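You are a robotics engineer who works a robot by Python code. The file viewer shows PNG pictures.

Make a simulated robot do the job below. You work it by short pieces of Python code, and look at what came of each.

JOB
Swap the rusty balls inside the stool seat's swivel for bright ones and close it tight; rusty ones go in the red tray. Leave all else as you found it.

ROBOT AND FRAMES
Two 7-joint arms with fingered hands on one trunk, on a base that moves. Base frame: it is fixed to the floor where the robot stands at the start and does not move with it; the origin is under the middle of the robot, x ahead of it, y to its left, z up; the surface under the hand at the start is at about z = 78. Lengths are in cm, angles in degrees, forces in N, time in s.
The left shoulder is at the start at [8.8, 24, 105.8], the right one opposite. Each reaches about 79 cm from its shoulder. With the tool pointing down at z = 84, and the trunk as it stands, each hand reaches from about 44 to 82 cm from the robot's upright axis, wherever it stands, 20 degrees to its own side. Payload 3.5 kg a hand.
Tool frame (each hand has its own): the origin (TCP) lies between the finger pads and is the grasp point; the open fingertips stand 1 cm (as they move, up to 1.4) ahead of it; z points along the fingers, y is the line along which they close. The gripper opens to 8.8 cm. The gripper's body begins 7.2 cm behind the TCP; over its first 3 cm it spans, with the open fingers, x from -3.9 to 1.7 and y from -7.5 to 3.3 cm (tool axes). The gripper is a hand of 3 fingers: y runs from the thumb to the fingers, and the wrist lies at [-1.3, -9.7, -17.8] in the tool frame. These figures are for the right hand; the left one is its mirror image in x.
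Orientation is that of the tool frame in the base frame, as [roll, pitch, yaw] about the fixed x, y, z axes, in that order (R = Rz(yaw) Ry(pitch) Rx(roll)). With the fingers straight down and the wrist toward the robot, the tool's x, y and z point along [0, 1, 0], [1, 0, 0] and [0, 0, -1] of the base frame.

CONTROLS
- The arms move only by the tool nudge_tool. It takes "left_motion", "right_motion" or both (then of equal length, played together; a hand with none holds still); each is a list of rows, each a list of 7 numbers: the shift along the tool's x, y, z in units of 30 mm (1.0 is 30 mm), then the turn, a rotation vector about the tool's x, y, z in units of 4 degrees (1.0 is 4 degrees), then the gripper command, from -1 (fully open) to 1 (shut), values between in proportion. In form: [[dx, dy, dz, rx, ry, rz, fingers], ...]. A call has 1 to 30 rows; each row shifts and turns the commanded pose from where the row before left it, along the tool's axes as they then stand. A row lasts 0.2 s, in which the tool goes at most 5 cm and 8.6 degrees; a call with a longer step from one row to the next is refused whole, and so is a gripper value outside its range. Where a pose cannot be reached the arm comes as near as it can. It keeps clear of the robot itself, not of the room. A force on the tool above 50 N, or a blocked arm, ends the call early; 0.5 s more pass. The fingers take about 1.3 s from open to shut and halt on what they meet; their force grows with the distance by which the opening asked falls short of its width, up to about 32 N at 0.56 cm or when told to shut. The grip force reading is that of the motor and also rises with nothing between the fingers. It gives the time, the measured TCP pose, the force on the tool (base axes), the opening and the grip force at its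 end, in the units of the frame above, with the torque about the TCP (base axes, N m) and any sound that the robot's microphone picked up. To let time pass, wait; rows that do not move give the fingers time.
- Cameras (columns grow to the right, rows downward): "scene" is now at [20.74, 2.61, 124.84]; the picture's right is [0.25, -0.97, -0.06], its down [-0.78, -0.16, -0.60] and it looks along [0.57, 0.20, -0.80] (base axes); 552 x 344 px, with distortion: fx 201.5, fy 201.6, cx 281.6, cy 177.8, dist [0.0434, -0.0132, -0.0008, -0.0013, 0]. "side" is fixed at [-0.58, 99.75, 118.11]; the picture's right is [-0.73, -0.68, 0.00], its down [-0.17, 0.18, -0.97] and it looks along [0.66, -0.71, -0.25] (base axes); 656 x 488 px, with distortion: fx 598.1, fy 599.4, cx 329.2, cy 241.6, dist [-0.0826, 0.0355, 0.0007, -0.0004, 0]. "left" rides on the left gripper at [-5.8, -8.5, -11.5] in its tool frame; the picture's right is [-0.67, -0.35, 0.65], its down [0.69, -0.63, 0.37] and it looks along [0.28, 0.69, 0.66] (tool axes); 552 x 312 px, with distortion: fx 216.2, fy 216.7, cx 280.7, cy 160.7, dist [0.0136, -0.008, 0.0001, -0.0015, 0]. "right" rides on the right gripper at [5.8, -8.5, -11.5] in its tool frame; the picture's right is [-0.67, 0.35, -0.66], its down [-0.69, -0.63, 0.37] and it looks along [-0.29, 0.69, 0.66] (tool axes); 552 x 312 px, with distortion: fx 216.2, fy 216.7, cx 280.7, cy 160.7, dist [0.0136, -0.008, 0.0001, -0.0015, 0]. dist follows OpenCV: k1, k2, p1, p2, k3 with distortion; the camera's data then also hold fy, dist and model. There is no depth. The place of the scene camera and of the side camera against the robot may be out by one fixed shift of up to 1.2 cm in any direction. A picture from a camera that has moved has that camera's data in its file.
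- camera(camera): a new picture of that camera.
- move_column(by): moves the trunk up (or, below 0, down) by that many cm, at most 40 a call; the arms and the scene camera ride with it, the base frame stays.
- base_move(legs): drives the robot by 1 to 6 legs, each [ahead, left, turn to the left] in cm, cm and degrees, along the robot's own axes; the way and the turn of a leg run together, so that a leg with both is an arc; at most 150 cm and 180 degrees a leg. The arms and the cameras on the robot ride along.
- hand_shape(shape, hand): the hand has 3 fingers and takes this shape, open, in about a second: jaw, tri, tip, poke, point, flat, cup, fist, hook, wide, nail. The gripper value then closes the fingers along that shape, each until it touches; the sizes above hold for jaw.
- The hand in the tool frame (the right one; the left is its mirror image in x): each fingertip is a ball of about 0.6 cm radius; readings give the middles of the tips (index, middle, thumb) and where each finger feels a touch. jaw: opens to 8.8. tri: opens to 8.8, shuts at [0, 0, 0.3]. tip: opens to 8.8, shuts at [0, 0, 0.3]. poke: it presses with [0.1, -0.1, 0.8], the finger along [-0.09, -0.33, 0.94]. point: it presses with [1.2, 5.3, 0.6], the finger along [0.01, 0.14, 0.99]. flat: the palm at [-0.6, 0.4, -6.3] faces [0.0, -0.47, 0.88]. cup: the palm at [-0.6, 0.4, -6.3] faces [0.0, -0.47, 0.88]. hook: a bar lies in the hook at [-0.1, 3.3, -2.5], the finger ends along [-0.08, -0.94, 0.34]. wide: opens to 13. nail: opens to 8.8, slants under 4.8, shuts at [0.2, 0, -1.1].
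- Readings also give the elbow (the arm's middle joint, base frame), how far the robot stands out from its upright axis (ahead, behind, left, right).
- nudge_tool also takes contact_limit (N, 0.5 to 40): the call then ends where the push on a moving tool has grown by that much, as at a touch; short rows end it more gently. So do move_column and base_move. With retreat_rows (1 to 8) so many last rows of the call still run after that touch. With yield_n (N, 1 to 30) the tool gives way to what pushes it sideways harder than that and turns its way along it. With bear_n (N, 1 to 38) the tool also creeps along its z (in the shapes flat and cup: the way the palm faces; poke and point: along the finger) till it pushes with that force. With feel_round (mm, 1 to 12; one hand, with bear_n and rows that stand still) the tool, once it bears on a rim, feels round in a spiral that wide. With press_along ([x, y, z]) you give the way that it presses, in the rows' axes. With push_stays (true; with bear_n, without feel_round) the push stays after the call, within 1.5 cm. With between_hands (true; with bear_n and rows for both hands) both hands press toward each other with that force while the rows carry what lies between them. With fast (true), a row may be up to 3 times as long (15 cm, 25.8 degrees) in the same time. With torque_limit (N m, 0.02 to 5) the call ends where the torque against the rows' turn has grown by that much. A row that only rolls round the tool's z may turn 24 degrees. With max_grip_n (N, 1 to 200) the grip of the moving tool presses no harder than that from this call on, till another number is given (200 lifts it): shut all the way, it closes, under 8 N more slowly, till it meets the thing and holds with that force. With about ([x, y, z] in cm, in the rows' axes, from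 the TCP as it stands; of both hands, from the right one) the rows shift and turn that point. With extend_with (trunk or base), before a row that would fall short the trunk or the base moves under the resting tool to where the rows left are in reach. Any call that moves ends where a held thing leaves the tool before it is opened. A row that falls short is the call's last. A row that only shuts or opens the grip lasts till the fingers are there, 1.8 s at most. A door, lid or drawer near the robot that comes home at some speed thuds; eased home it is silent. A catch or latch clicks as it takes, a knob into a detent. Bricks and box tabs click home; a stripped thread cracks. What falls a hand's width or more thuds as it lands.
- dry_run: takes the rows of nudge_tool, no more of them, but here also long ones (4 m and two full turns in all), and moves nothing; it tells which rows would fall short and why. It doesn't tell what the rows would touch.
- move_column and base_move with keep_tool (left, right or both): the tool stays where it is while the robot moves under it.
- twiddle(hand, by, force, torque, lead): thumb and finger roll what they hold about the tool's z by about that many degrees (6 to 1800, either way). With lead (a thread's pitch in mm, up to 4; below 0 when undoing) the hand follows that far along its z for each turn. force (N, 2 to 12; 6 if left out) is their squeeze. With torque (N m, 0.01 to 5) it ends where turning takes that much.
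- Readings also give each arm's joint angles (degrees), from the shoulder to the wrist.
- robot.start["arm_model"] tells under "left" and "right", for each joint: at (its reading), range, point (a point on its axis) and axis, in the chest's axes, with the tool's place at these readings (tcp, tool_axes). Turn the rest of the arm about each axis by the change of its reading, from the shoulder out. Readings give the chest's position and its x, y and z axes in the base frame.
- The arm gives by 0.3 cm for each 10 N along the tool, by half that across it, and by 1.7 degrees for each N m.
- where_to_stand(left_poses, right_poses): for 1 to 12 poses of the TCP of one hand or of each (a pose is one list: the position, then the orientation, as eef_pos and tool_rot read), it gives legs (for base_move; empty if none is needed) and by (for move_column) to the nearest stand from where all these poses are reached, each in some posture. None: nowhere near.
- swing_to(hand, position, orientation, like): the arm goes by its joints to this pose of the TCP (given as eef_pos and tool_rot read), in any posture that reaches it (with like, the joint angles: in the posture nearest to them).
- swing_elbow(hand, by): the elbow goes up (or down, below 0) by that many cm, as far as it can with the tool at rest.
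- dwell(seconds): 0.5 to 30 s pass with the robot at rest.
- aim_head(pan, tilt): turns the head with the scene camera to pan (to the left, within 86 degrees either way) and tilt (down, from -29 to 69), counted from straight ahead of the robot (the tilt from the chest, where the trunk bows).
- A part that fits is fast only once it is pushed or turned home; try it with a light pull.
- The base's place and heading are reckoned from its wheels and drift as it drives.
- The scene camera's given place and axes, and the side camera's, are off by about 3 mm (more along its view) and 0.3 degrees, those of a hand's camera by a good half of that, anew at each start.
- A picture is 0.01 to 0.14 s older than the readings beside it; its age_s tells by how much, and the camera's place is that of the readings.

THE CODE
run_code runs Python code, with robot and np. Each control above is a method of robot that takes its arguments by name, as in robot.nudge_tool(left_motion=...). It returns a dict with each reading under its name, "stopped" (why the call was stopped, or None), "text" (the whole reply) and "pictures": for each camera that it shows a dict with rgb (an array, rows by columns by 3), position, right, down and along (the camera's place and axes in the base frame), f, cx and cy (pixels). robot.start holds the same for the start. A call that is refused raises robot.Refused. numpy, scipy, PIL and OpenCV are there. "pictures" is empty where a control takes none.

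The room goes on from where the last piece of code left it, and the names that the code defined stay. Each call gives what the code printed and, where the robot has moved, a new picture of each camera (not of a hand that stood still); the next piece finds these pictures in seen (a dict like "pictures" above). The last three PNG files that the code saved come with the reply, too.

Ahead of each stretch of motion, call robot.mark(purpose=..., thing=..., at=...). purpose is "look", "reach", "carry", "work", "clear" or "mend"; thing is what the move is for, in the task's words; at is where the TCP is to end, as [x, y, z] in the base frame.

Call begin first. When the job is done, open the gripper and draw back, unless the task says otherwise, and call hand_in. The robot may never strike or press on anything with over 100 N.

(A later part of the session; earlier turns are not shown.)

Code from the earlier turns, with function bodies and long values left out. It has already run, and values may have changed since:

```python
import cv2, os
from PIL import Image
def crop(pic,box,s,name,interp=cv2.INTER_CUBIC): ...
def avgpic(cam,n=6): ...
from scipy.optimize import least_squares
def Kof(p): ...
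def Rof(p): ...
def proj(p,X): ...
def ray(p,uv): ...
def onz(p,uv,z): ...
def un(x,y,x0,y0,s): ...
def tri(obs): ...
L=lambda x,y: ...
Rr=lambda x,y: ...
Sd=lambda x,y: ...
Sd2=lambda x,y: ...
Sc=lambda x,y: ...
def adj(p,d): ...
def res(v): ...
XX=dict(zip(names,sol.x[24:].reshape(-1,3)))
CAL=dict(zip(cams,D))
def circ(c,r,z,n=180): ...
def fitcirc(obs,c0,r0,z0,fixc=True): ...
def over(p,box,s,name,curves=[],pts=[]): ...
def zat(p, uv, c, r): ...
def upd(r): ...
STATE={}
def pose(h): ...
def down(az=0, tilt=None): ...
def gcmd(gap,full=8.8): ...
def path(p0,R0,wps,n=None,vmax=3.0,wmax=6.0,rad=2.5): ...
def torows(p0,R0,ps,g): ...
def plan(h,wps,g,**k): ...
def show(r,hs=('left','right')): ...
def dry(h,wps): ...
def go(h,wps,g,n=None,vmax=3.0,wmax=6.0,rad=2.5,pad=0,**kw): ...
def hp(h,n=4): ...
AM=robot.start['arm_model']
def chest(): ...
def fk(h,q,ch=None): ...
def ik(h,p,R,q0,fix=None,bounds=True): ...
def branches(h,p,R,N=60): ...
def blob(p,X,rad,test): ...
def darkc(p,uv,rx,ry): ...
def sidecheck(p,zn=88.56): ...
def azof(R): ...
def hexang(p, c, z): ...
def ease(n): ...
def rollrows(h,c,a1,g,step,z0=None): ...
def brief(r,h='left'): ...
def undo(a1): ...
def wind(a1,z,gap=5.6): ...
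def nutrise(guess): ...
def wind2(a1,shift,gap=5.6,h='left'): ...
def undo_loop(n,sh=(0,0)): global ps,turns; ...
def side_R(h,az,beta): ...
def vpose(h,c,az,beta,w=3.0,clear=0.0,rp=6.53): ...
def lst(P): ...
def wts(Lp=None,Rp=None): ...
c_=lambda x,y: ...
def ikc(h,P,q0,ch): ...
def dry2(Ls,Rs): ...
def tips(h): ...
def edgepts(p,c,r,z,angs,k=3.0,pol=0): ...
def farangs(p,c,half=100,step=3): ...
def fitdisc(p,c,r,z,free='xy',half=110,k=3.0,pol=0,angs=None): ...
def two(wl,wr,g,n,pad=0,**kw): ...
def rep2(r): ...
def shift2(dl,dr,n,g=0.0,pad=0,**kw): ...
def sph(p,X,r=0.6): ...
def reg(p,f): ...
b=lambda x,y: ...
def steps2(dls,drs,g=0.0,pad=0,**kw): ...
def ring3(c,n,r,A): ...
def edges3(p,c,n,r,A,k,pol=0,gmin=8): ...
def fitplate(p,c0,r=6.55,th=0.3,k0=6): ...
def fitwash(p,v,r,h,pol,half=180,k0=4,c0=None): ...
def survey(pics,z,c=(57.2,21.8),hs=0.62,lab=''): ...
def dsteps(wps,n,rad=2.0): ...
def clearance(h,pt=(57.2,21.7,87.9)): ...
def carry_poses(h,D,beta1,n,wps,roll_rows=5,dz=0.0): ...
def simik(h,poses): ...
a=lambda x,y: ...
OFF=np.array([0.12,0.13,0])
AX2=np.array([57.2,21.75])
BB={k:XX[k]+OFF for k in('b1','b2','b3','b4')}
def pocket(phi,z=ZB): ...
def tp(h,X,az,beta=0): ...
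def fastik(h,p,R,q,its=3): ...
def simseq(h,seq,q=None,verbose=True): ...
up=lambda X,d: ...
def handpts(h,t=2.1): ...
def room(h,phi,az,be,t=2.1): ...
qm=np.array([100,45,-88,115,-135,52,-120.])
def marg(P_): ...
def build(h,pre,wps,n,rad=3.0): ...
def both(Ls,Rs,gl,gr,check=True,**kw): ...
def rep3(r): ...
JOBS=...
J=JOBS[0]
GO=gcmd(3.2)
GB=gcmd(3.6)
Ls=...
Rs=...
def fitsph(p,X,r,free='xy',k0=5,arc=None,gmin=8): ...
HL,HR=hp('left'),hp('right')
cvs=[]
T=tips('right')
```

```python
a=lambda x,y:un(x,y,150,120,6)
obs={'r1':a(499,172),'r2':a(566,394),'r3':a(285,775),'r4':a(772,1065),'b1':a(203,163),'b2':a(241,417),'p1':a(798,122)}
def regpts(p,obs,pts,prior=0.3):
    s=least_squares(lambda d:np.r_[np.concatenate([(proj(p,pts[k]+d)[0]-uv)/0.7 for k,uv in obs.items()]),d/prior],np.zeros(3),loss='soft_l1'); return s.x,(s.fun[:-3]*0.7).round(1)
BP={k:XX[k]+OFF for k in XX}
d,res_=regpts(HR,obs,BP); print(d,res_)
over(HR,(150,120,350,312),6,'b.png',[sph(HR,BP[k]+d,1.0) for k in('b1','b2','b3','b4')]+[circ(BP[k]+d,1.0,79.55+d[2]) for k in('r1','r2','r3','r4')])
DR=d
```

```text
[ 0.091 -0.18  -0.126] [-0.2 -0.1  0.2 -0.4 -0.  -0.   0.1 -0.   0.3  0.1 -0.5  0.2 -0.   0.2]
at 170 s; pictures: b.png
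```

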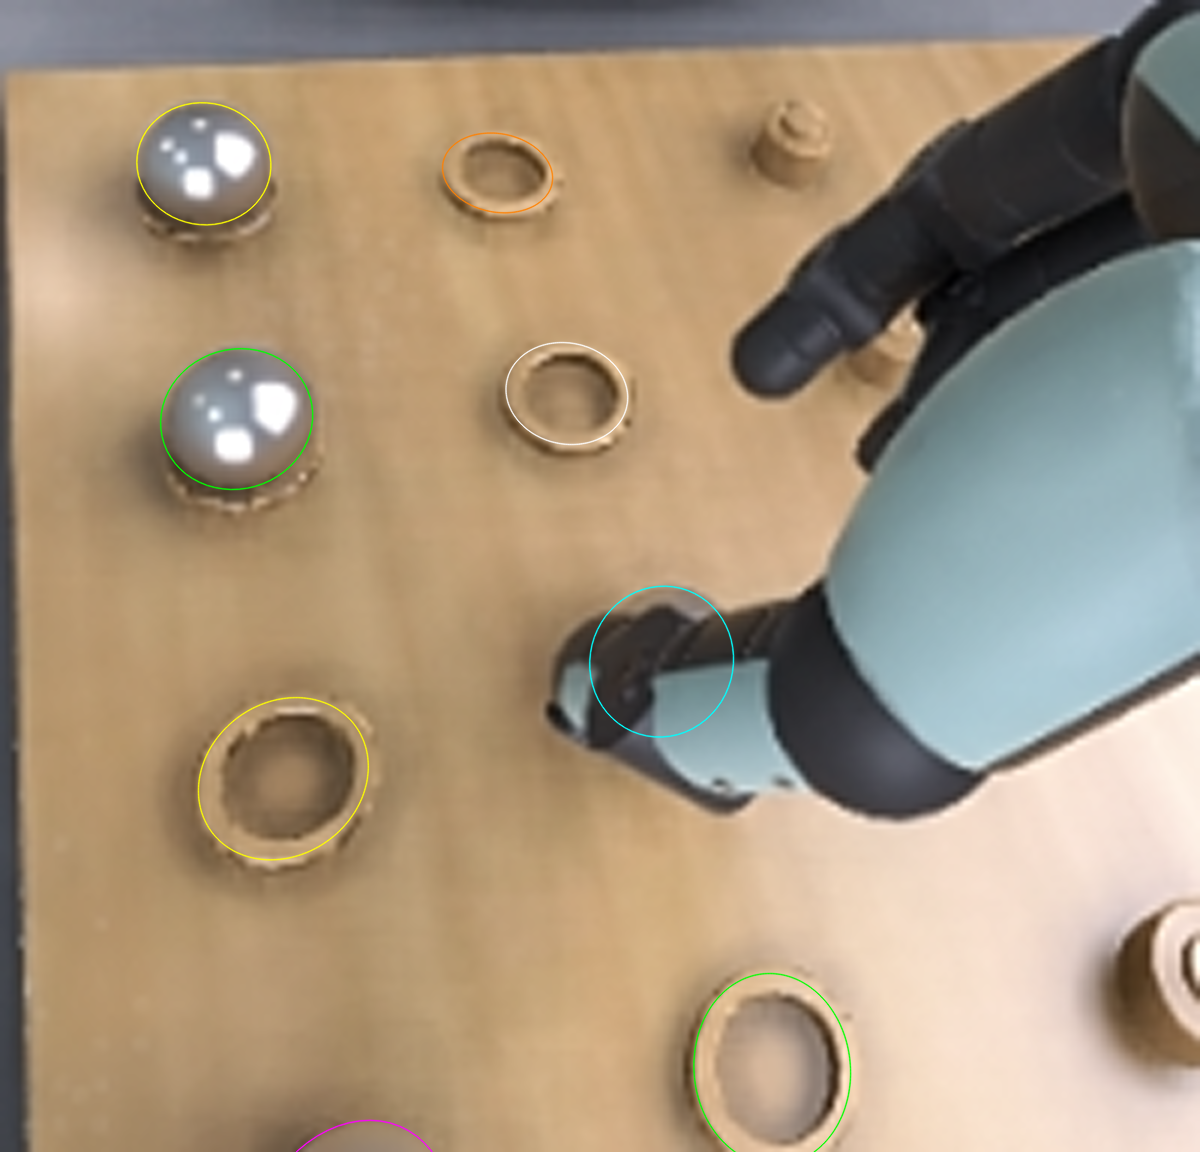

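```python
DEL={'left':np.array([-0.1,0,0]),'right':np.array([0.09,0,0.08])}
def tgt(h,X,az,be=0):
    p,R=tp(h,X,az,be); return p-R.apply(DEL[h]),R
def intool(h,X):
    p,R=pose(h); return R.inv().apply(np.array(X)-p)-DEL[h]-[0,0,0.3]
XL=np.array([60.02,18.15,84.9]); XR=BP['b3']+DR-[0,0,0.08]
r=both(build('left',[],[tgt('left',XL,J['laz'])],6),build('right',[],[tgt('right',XR,J['raz'],J['rb'])],6),GO,GB,check=False)
def lookpinch(XL=None,XR=None):
    ims=[]
    for h,X in(('left',XL),('right',XR)):
        if X is None: continue
        p=hp(h,3); T=tips(h); dl=pose(h)[1].apply(DEL[h]); mid=pose(h)[0]+pose(h)[1].apply([0,0,0.3])+dl
        ims.append(over(p,(235,150,335,260) if h=='left' else (220,150,320,260),8,None,[sph(p,X,1.0),sph(p,mid-[0,0,0.3 if h=='left' else 0],1.0),sph(p,T[0]+dl,.55),sph(p,T[2]+dl,.55)]))
    Image.fromarray(np.hstack(ims)).save('a.png')
lookpinch(np.r_[XL[:2],84.6],BP['b3']+DR)
```

```text
t 171.6 None
  left [59.96, 18.38, 85.22] az -21 F [-0.8, -0.1, 0.0] gap 3.33 grip 0.1 tips [[0.04, 2.2, 0.3], [0.0, -2.3, 0.22]] touch None
  right [49.31, -8.56, 80.41] az 40 F [0.7, 0.6, 0.2] gap 3.54 grip 0.1 tips [[-0.02, 2.37, 0.3], [0.1, -2.59, 0.3]] touch None
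at 172 s; pictures: scene, right, left, side, a.png
```

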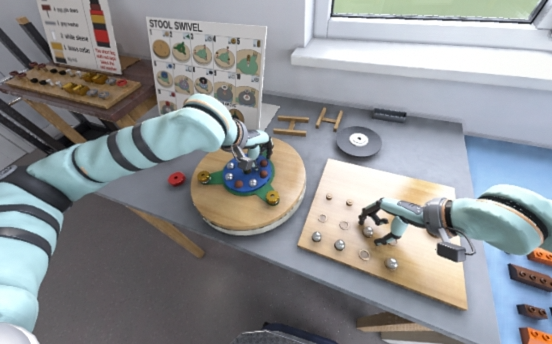

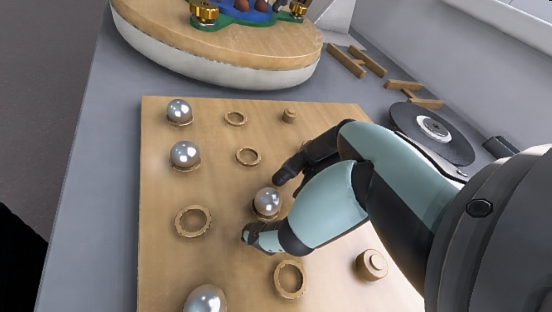

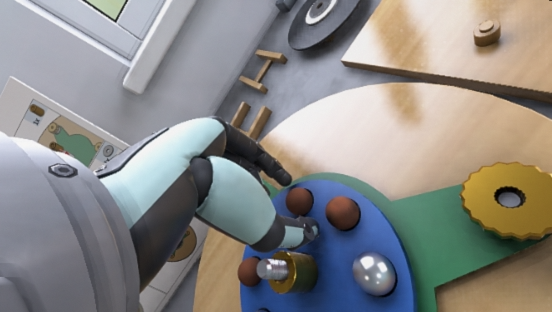

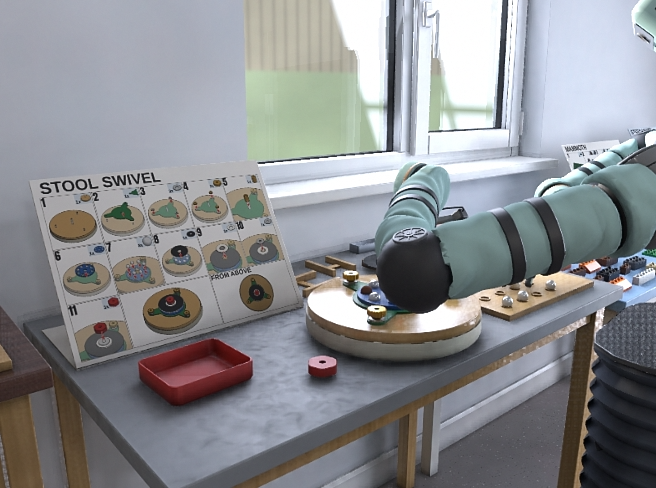

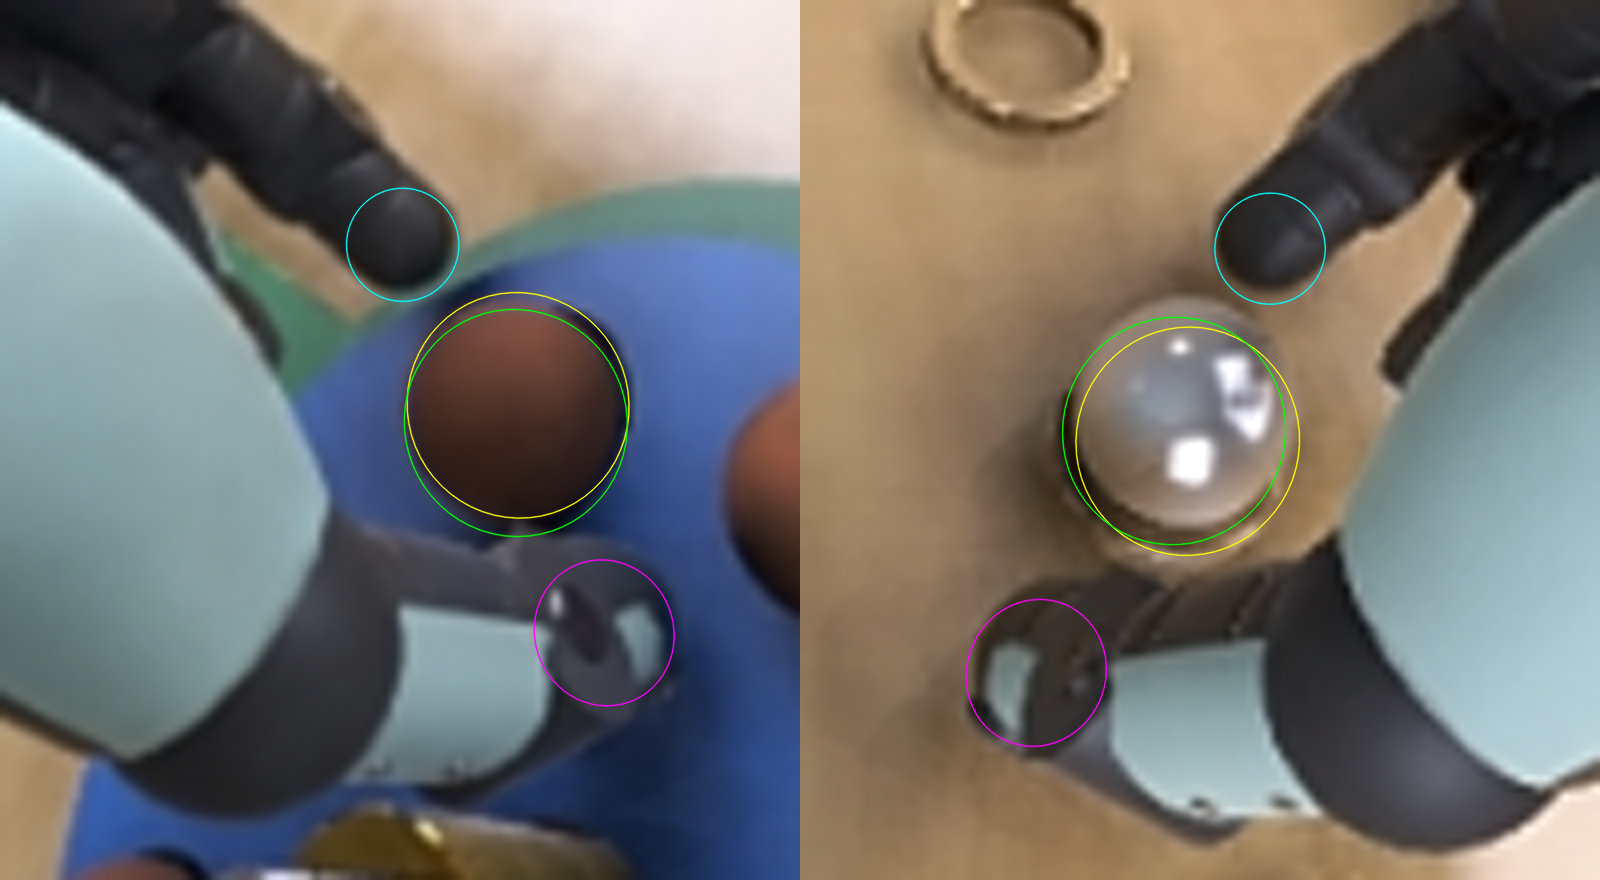

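```python
def vrows(h,ds,g):
    R=pose(h)[1]; return [[float(x) for x in np.r_[R.inv().apply(np.array(d,float))/3,0,0,0,g]] for d in ds]
robot.mark(purpose='carry',thing='rusty ball 1 to the red tray, bright ball 1 to the cage',at=[65.8,55.8,79.8])
lift=[[0,0,0],[0,0,0],[0,0,0.4],[0,0,0.8],[0,0,1.2],[0,0,1.0]]
r=upd(robot.nudge_tool(left_motion=vrows('left',lift,1),right_motion=vrows('right',lift,1),max_grip_n=4)); rep3(r)
def lookheld(hs=('left','right')):
    ims=[]
    for h in hs:
        p=hp(h,3); dl=pose(h)[1].apply(DEL[h]); mid=pose(h)[0]+pose(h)[1].apply([0,0,0.3])+dl
        ims.append(over(p,(235,150,335,260) if h=='left' else (220,150,320,260),8,None,[sph(p,mid,1.0)]))
    Image.fromarray(np.hstack(ims)).save('a.png')
lookheld()
```

```text
t 174.2 stopped in row 6 (left hand): the held thing left the tool; the commanded pose is now the measured one
  left [60.07, 18.26, 87.02] az -21 F [-0.6, 0.5, -0.3] gap 0.0 grip 2.0 tips [[-0.16, 0.6, 0.41], [0.1, -0.56, 0.23]] touch None
  right [49.38, -8.6, 82.41] az 40 F [0.5, 0.6, -0.4] gap 1.34 grip 4.2 tips [[-0.02, 1.44, 0.45], [0.05, -1.39, 0.29]] touch [[0.11, 1.04, 0.39], None, [-0.02, -0.95, 0.26]]
at 174 s; pictures: scene, right, left, side, a.png
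```

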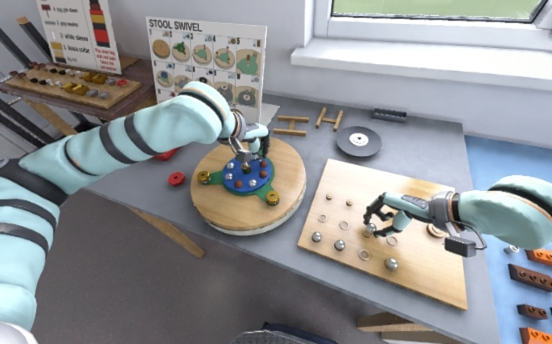

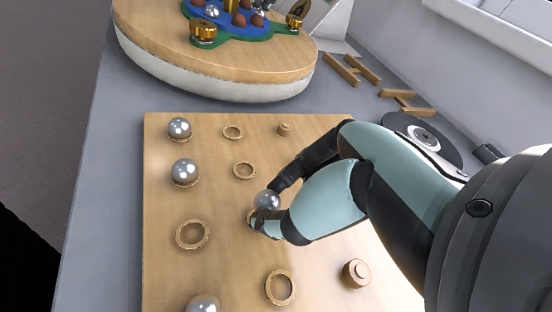

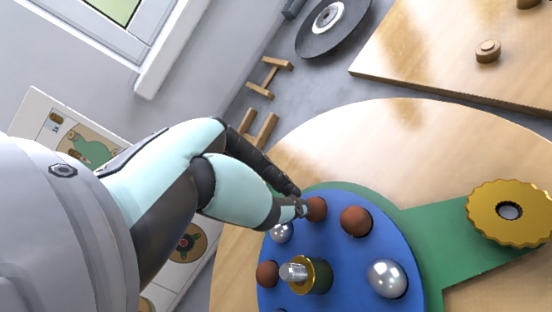

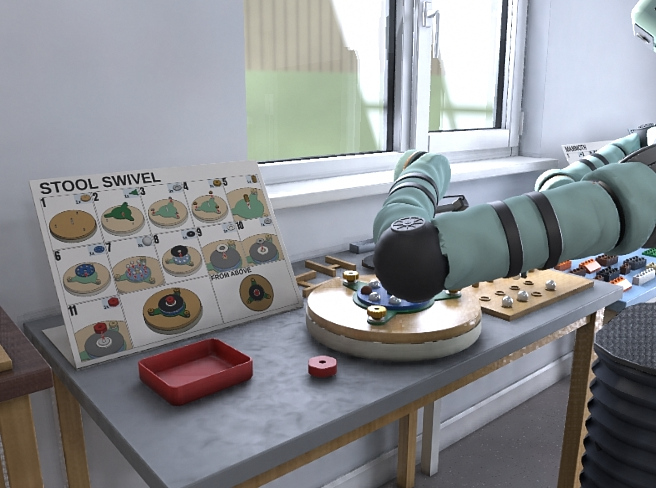

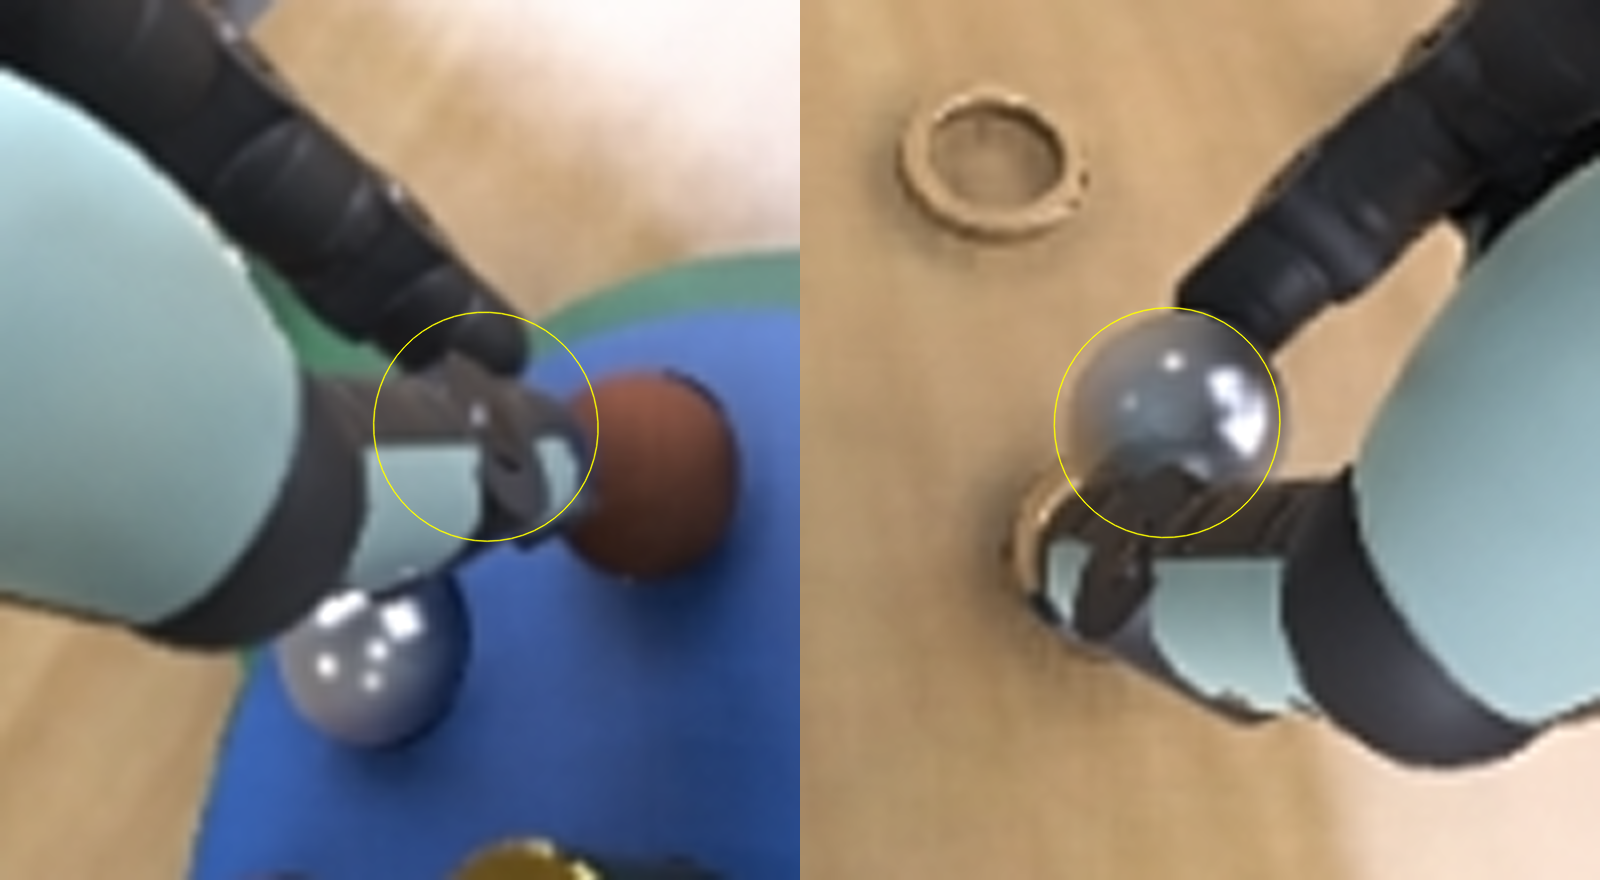

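```python
HL,HR=hp('left'),hp('right')
def fitrusty(p,X,r=1.0,free='xy'):
    """fit the ball's outline by its red-brown colour"""
    im=p['rgb'].astype(np.float32); f=(im[...,0]-im[...,2])/(im[...,0]+im[...,2]+20)
    q=dict(p); g=np.clip((f+0.25)*400,0,255); q['rgb']=np.dstack([g,g,g]).astype(np.float32)
    return fitsph(q,X,r,free,k0=4,gmin=30)
cvs=[]
for phi in(39,-51,-96):
    v,m=fitrusty(HL,pocket(phi,84.57),1.0,'xyr'); d=v[:2]-AX2; print('L',phi,v,m,'r %.2f ang %.1f'%(np.linalg.norm(d),np.degrees(np.arctan2(d[1],d[0])))); cvs+=[sph(HL,v[:3],v[3]),circ(v[:2],1.08,84.2)]
over(HL,(250,170,430,312),8,'a.png',cvs+[circ(AX2,6.15,84.2)])
over(HR,(170,0,310,50),11,'b.png')
```

```text
L 39 [60.709 24.493 84.57   0.938] 0.21 r 4.45 ang 38.0
L -51 [59.865 18.002 84.57   0.934] 0.24 r 4.60 ang -54.6
L -96 [56.639 17.027 84.57   0.98 ] 0.19 r 4.76 ang -96.8
at 174 s; pictures: a.png, b.png
```

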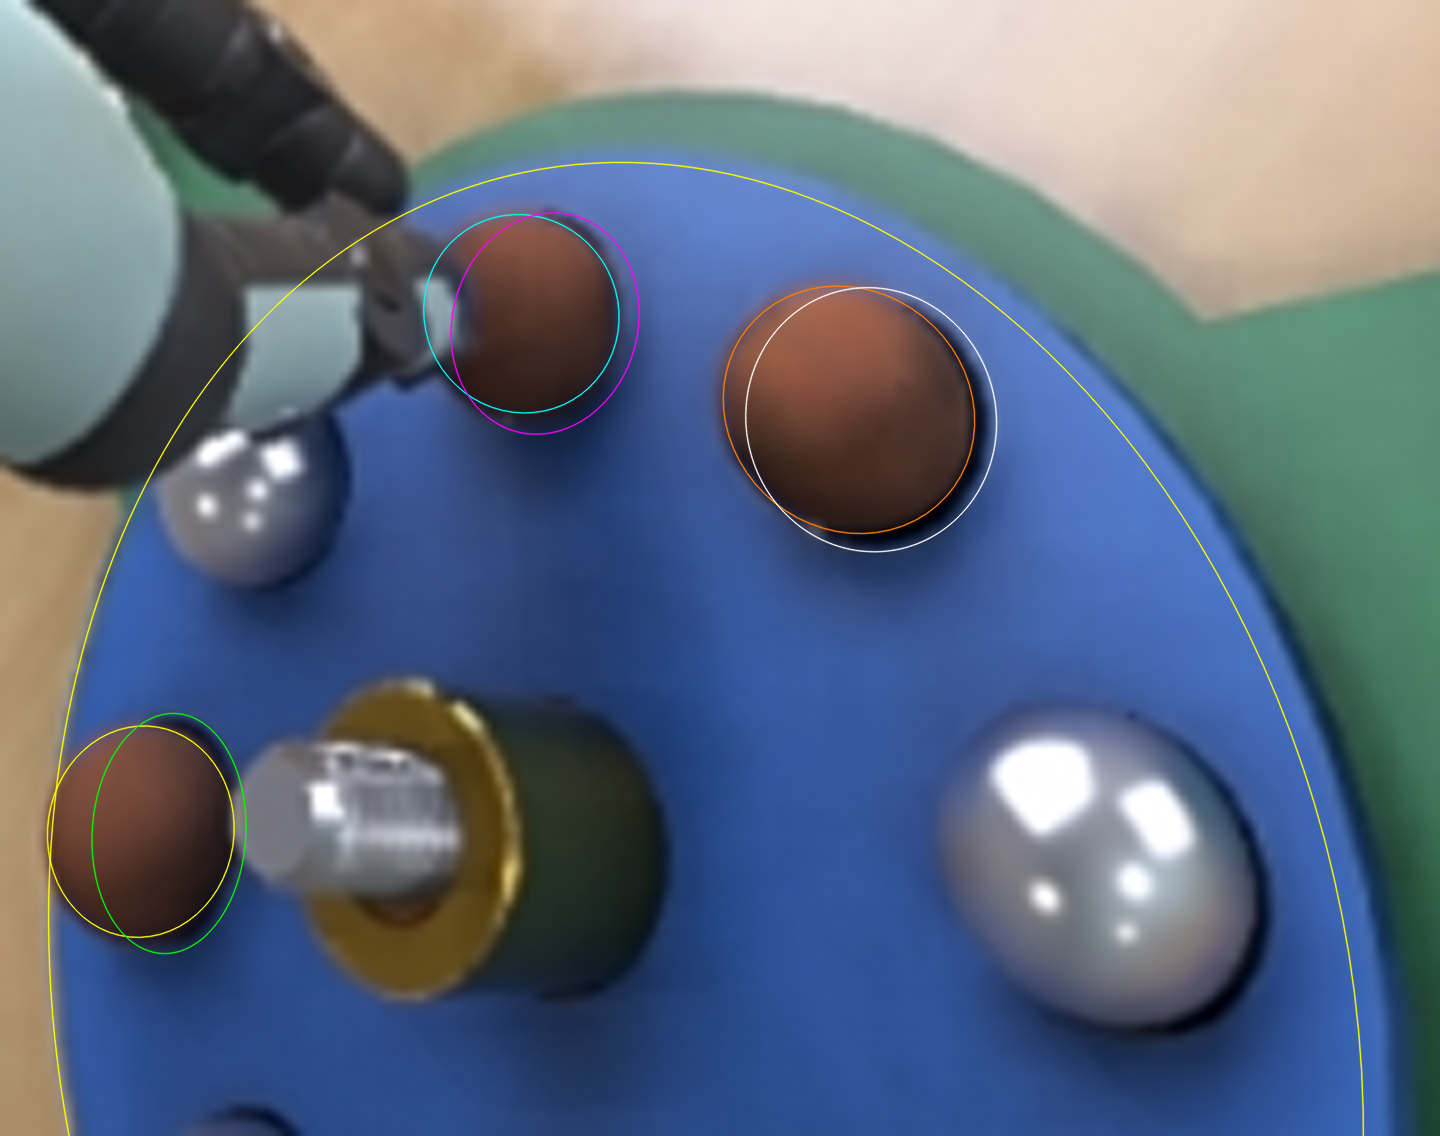

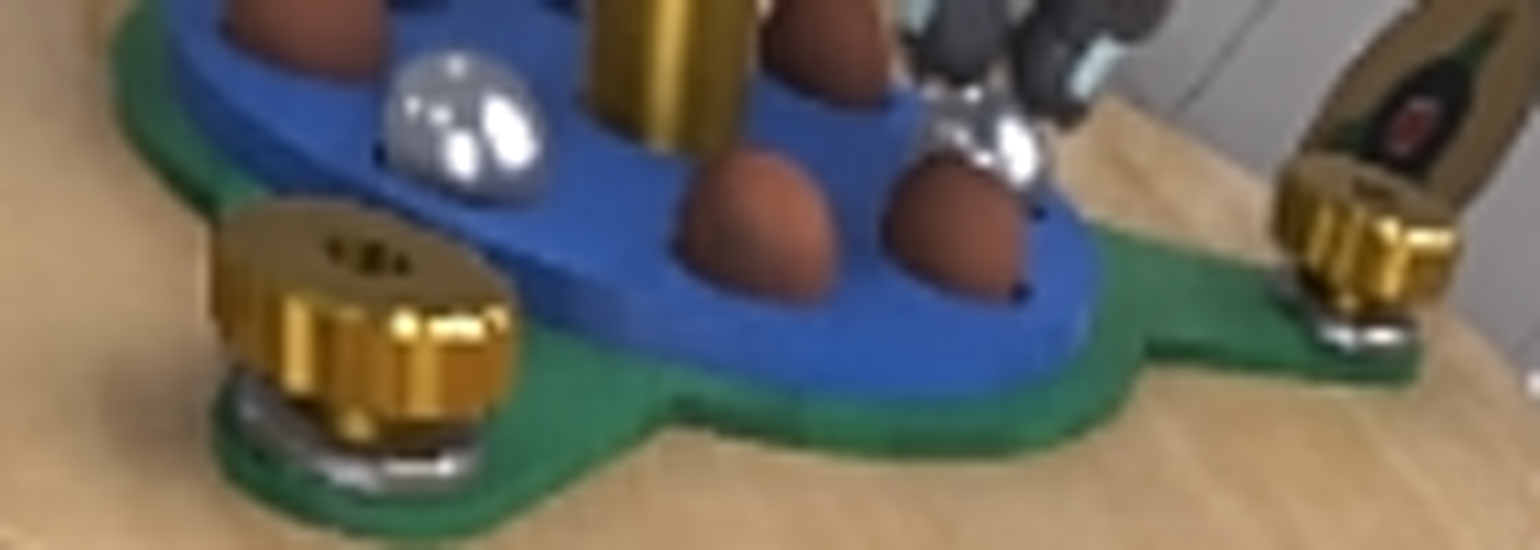

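```python
robot.mark(purpose='mend',thing='rusty ball 1 (grip it lower)',at=[59.9,18.1,85.1])
XL=np.array([59.9,18.05,85.15]); GO=gcmd(3.0)
p,R=pose('left'); P_=build('left',[[0,0,0]],[tgt('left',XL,J['laz'])],4)
r=upd(robot.nudge_tool(left_motion=torows(p,R,P_,GO))); rep3(r)
r=upd(robot.nudge_tool(left_motion=[[0,0,0,0,0,0,GO]]*4,bear_n=3)); rep3(r)
lookpinch(np.r_[XL[:2],84.6],None)
HR=hp('right'); over(HR,(210,0,300,40),16,'b.png')
HL=hp('left'); v,m=fitrusty(HL,np.r_[XL[:2],84.6],0.96,'xyz'); print(v,m,'in tool',intool('left',v[:3]))
v,m=fitrusty(HL,np.r_[XL[:2],84.6],0.96,'xy'); print(v,m,'in tool',intool('left',v[:3]))
```

```text
t 176.5 None
  left [59.79, 18.25, 85.46] az -21 F [1.1, -0.3, -0.8] gap 2.71 grip 0.1 tips [[0.05, 1.99, 0.42], [0.01, -2.08, 0.2]] touch None
  right [49.33, -8.62, 82.42] az 40 F [-0.1, -0.1, -0.2] gap 1.34 grip 4.0 tips [[-0.02, 1.44, 0.45], [0.05, -1.39, 0.29]] touch [[-0.04, 0.99, 0.41], None, [0.04, -0.99, 0.27]]
t 177.8 None
  left [59.99, 18.2, 85.04] az -21 F [0.0, -0.08, 0.15] gap 2.71 grip 0.1 tips [[0.05, 1.99, 0.42], [0.01, -2.08, 0.2]] touch [None, None, [-0.26, -2.46, 0.94]]
  right [49.33, -8.63, 82.42] az 40 F [0.14, 0.13, -0.14] gap 1.34 grip 4.0 tips [[-0.02, 1.44, 0.45], [0.05, -1.39, 0.29]] touch [[-0.02, 0.98, 0.32], None, [0.02, -0.99, 0.4]]
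[60.29  18.24  84.465  0.96 ] 0.26 in tool [0.244 0.266 0.276]
[60.178 18.217 84.6    0.96 ] 0.29 in tool [0.183 0.169 0.14 ]
at 178 s; pictures: scene, left, side, a.png, b.png
```

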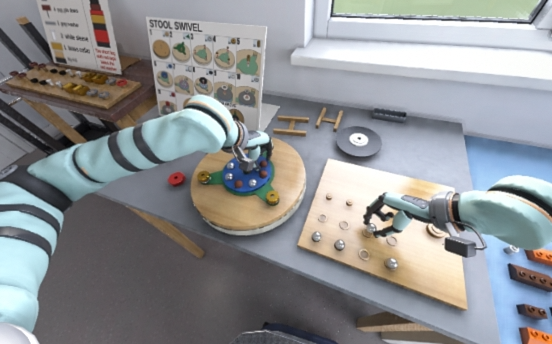

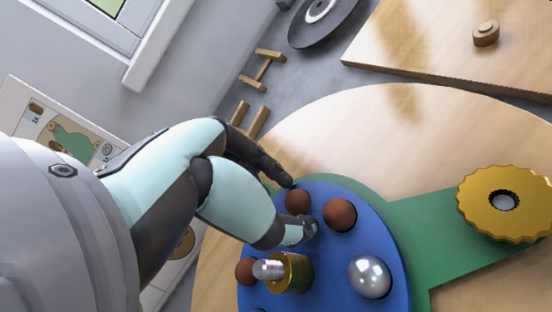

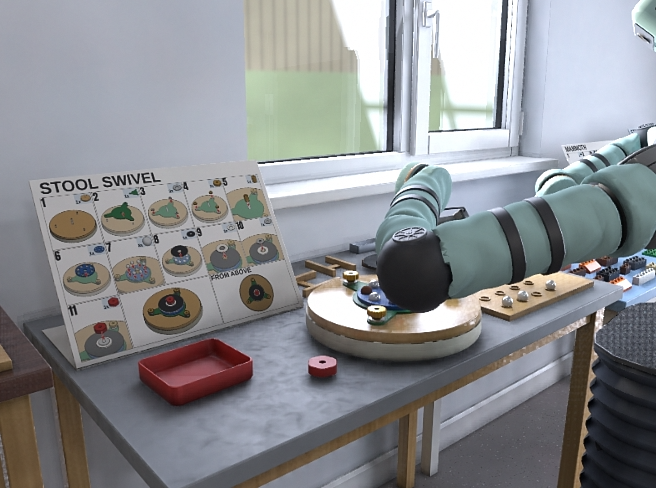

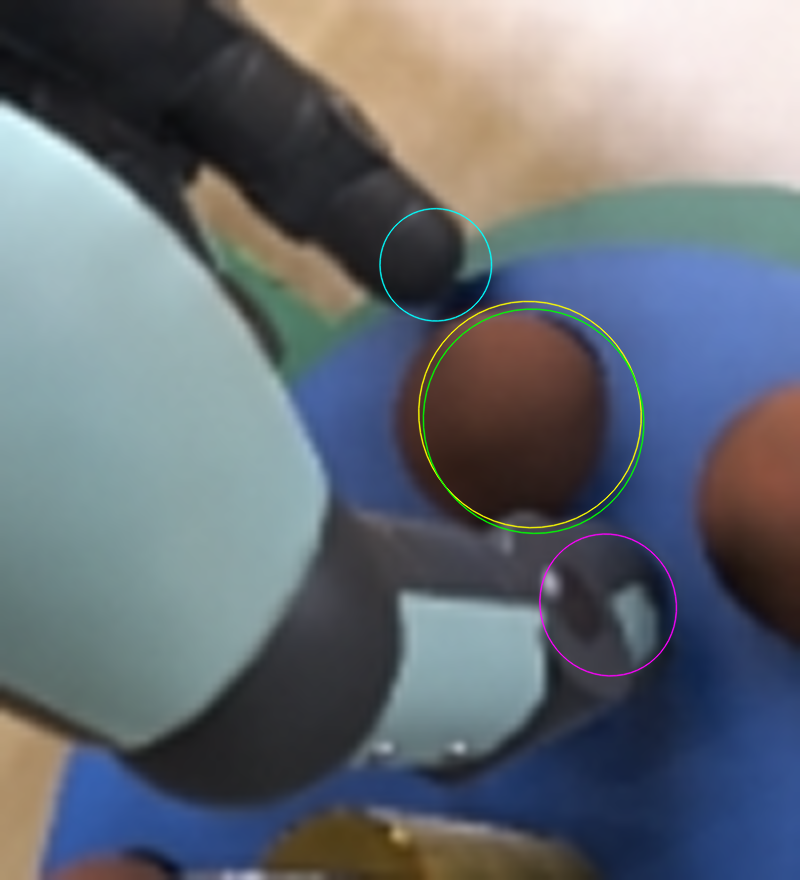

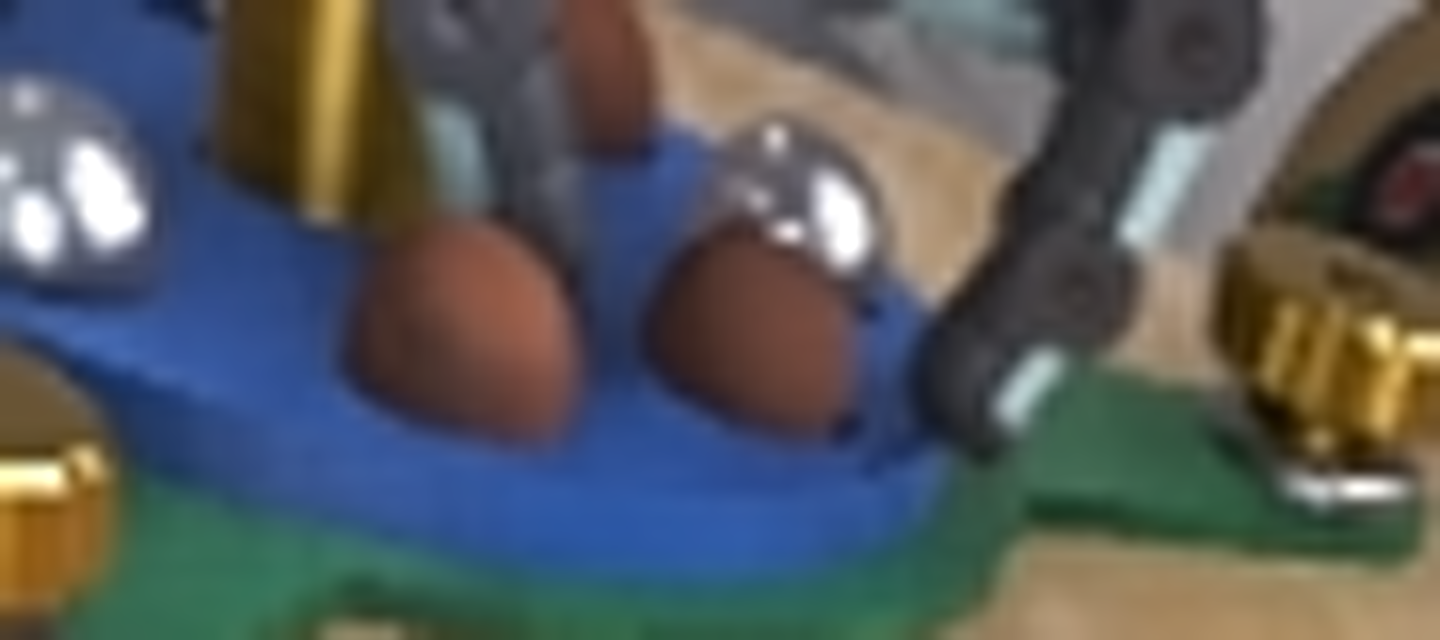

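```python
r=upd(robot.nudge_tool(left_motion=[[0.07/3,0,0,0,0,0,GO],[0,0,0,0,0,0,GO],[0,0,0,0,0,0,1],[0,0,0,0,0,0,1]],bear_n=3,max_grip_n=5)); rep3(r)
HR=hp('right',2); A1=over(HR,(210,0,300,40),16,None)
r=upd(robot.nudge_tool(left_motion=[[0,0,-d/3,0,0,0,1] for d in(0.3,0.5,0.5)])); rep3(r)
HR=hp('right',2); A2=over(HR,(210,0,300,40),16,None); Image.fromarray(np.vstack([A1,A2])).save('b.png')
lookheld(('left',))
```

```text
t 179.4 None
  left [60.0, 18.21, 85.07] az -21 F [0.49, -0.48, 3.65] gap 1.44 grip 4.3 tips [[0.0, 1.29, 0.4], [0.01, -1.53, 0.19]] touch [[-0.17, 1.2, 0.71], None, [0.0, -1.0, 0.54]]
  right [49.25, -8.66, 82.45] az 40 F [-0.07, 0.09, -0.32] gap 1.34 grip 4.3 tips [[-0.02, 1.44, 0.45], [0.05, -1.39, 0.29]] touch [[-0.02, 0.96, 0.41], None, [0.0, -0.9, 0.27]]
t 181.3 stopped in row 3 (left hand): the held thing left the tool; the commanded pose is now the measured one
  left [59.85, 18.32, 86.22] az -21 F [0.3, -1.0, -0.2] gap 0.75 grip 5.0 tips [[-0.18, 0.31, 0.13], [-0.03, -0.62, 0.15]] touch None
  right [49.27, -8.64, 82.46] az 40 F [-1.0, 0.7, 0.0] gap 1.39 grip 4.1 tips [[-0.02, 1.44, 0.45], [0.12, -1.43, 0.33]] touch [[0.04, 0.99, 0.37], None, [0.14, -0.86, 0.33]]
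at 181 s; pictures: scene, left, side, b.png, a.png
```

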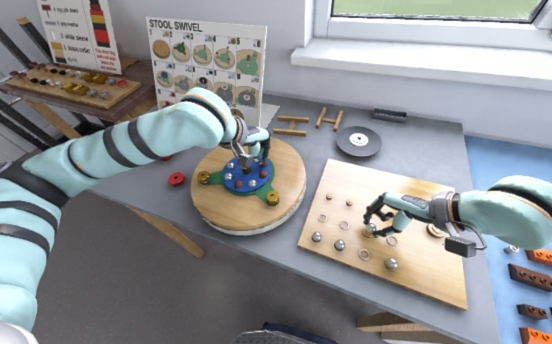

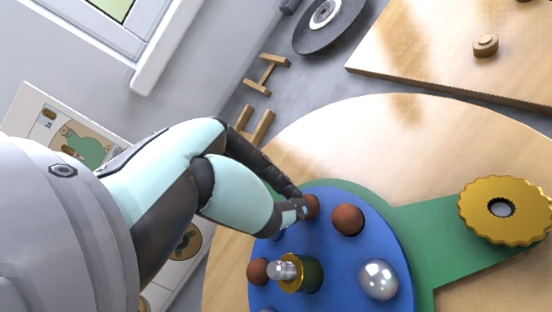

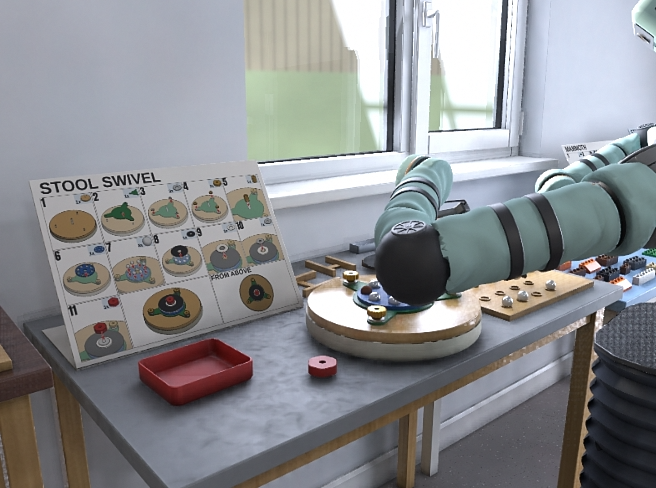

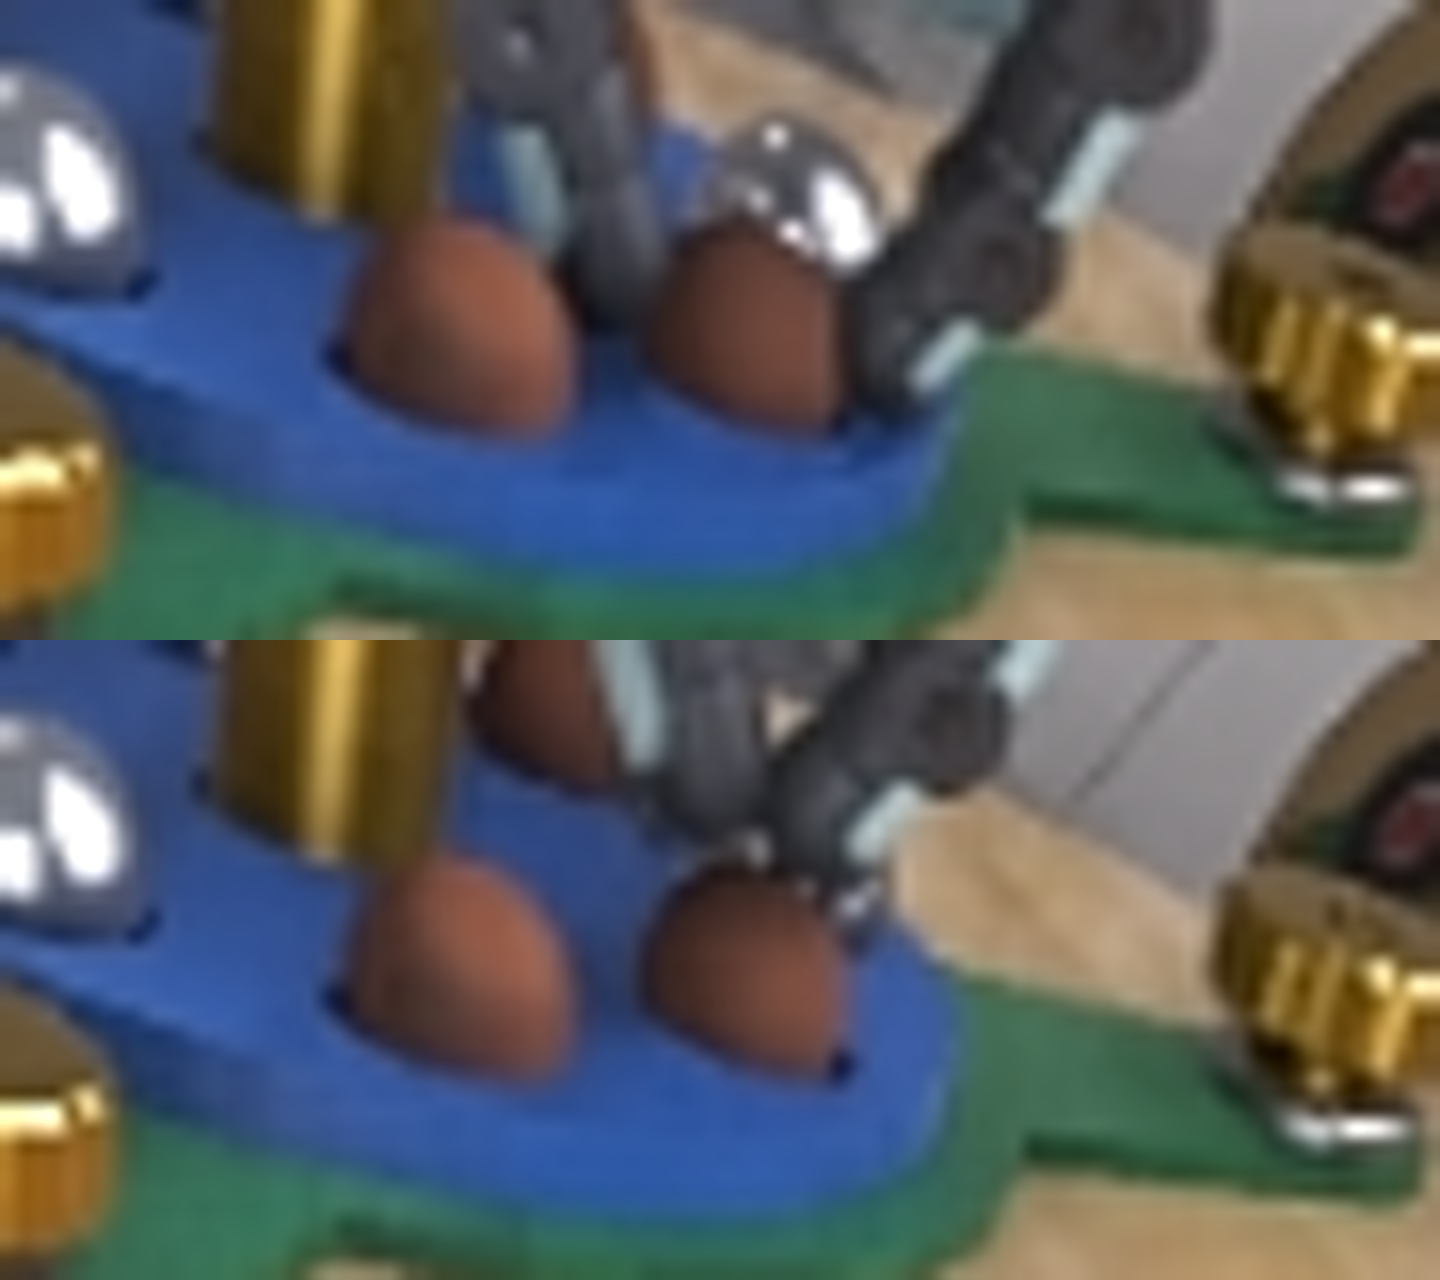

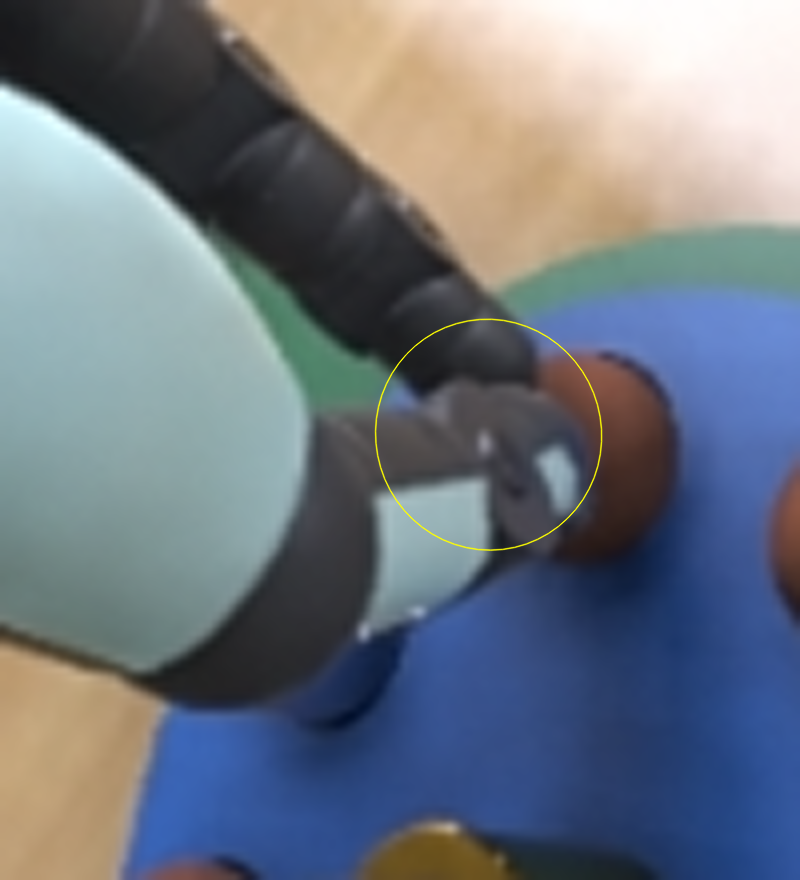

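```python
HR=hp('right',6); HL=hp('left',6)
cvs=[]
for phi in(-52,-97):
    vl,m=fitrusty(HL,pocket(phi,84.57),0.97,'xy')
    q=dict(HR); im=HR['rgb'].astype(np.float32); g=np.clip(((im[...,0]-im[...,2])/(im[...,0]+im[...,2]+20)+0.25)*400,0,255); q['rgb']=np.dstack([g,g,g])
    v,m=fitsph(q,pocket(phi,84.57),0.97,'xz',k0=4,arc=(0.2,-1,-0.25),gmin=20); print(phi,vl,v,m)
    cvs+=[sph(HR,v[:3],0.97),circ(v[:2],1.05,v[2]),circ(v[:2],1.05,v[2]-0.3)]
over(HR,(220,3,275,38),27,'a.png',cvs)
print(HR['position'],np.degrees(np.arctan2(HR['position'][2]-84.5,np.linalg.norm(HR['position'][:2]-[58,17.5]))))
ps=adj(avgpic('side',4),CAL['side']); over(ps,(345,275,445,325),14,'b.png')
```

```text
-52 [59.962 18.175 84.57   0.97 ] [59.668 18.086 84.425  0.97 ] 0.27
-97 [56.682 17.163 84.57   0.97 ] [56.514 17.135 84.437  0.97 ] 0.2
[ 42.834 -14.038  95.282] 17.123616081926773
at 181 s; pictures: a.png, b.png
```

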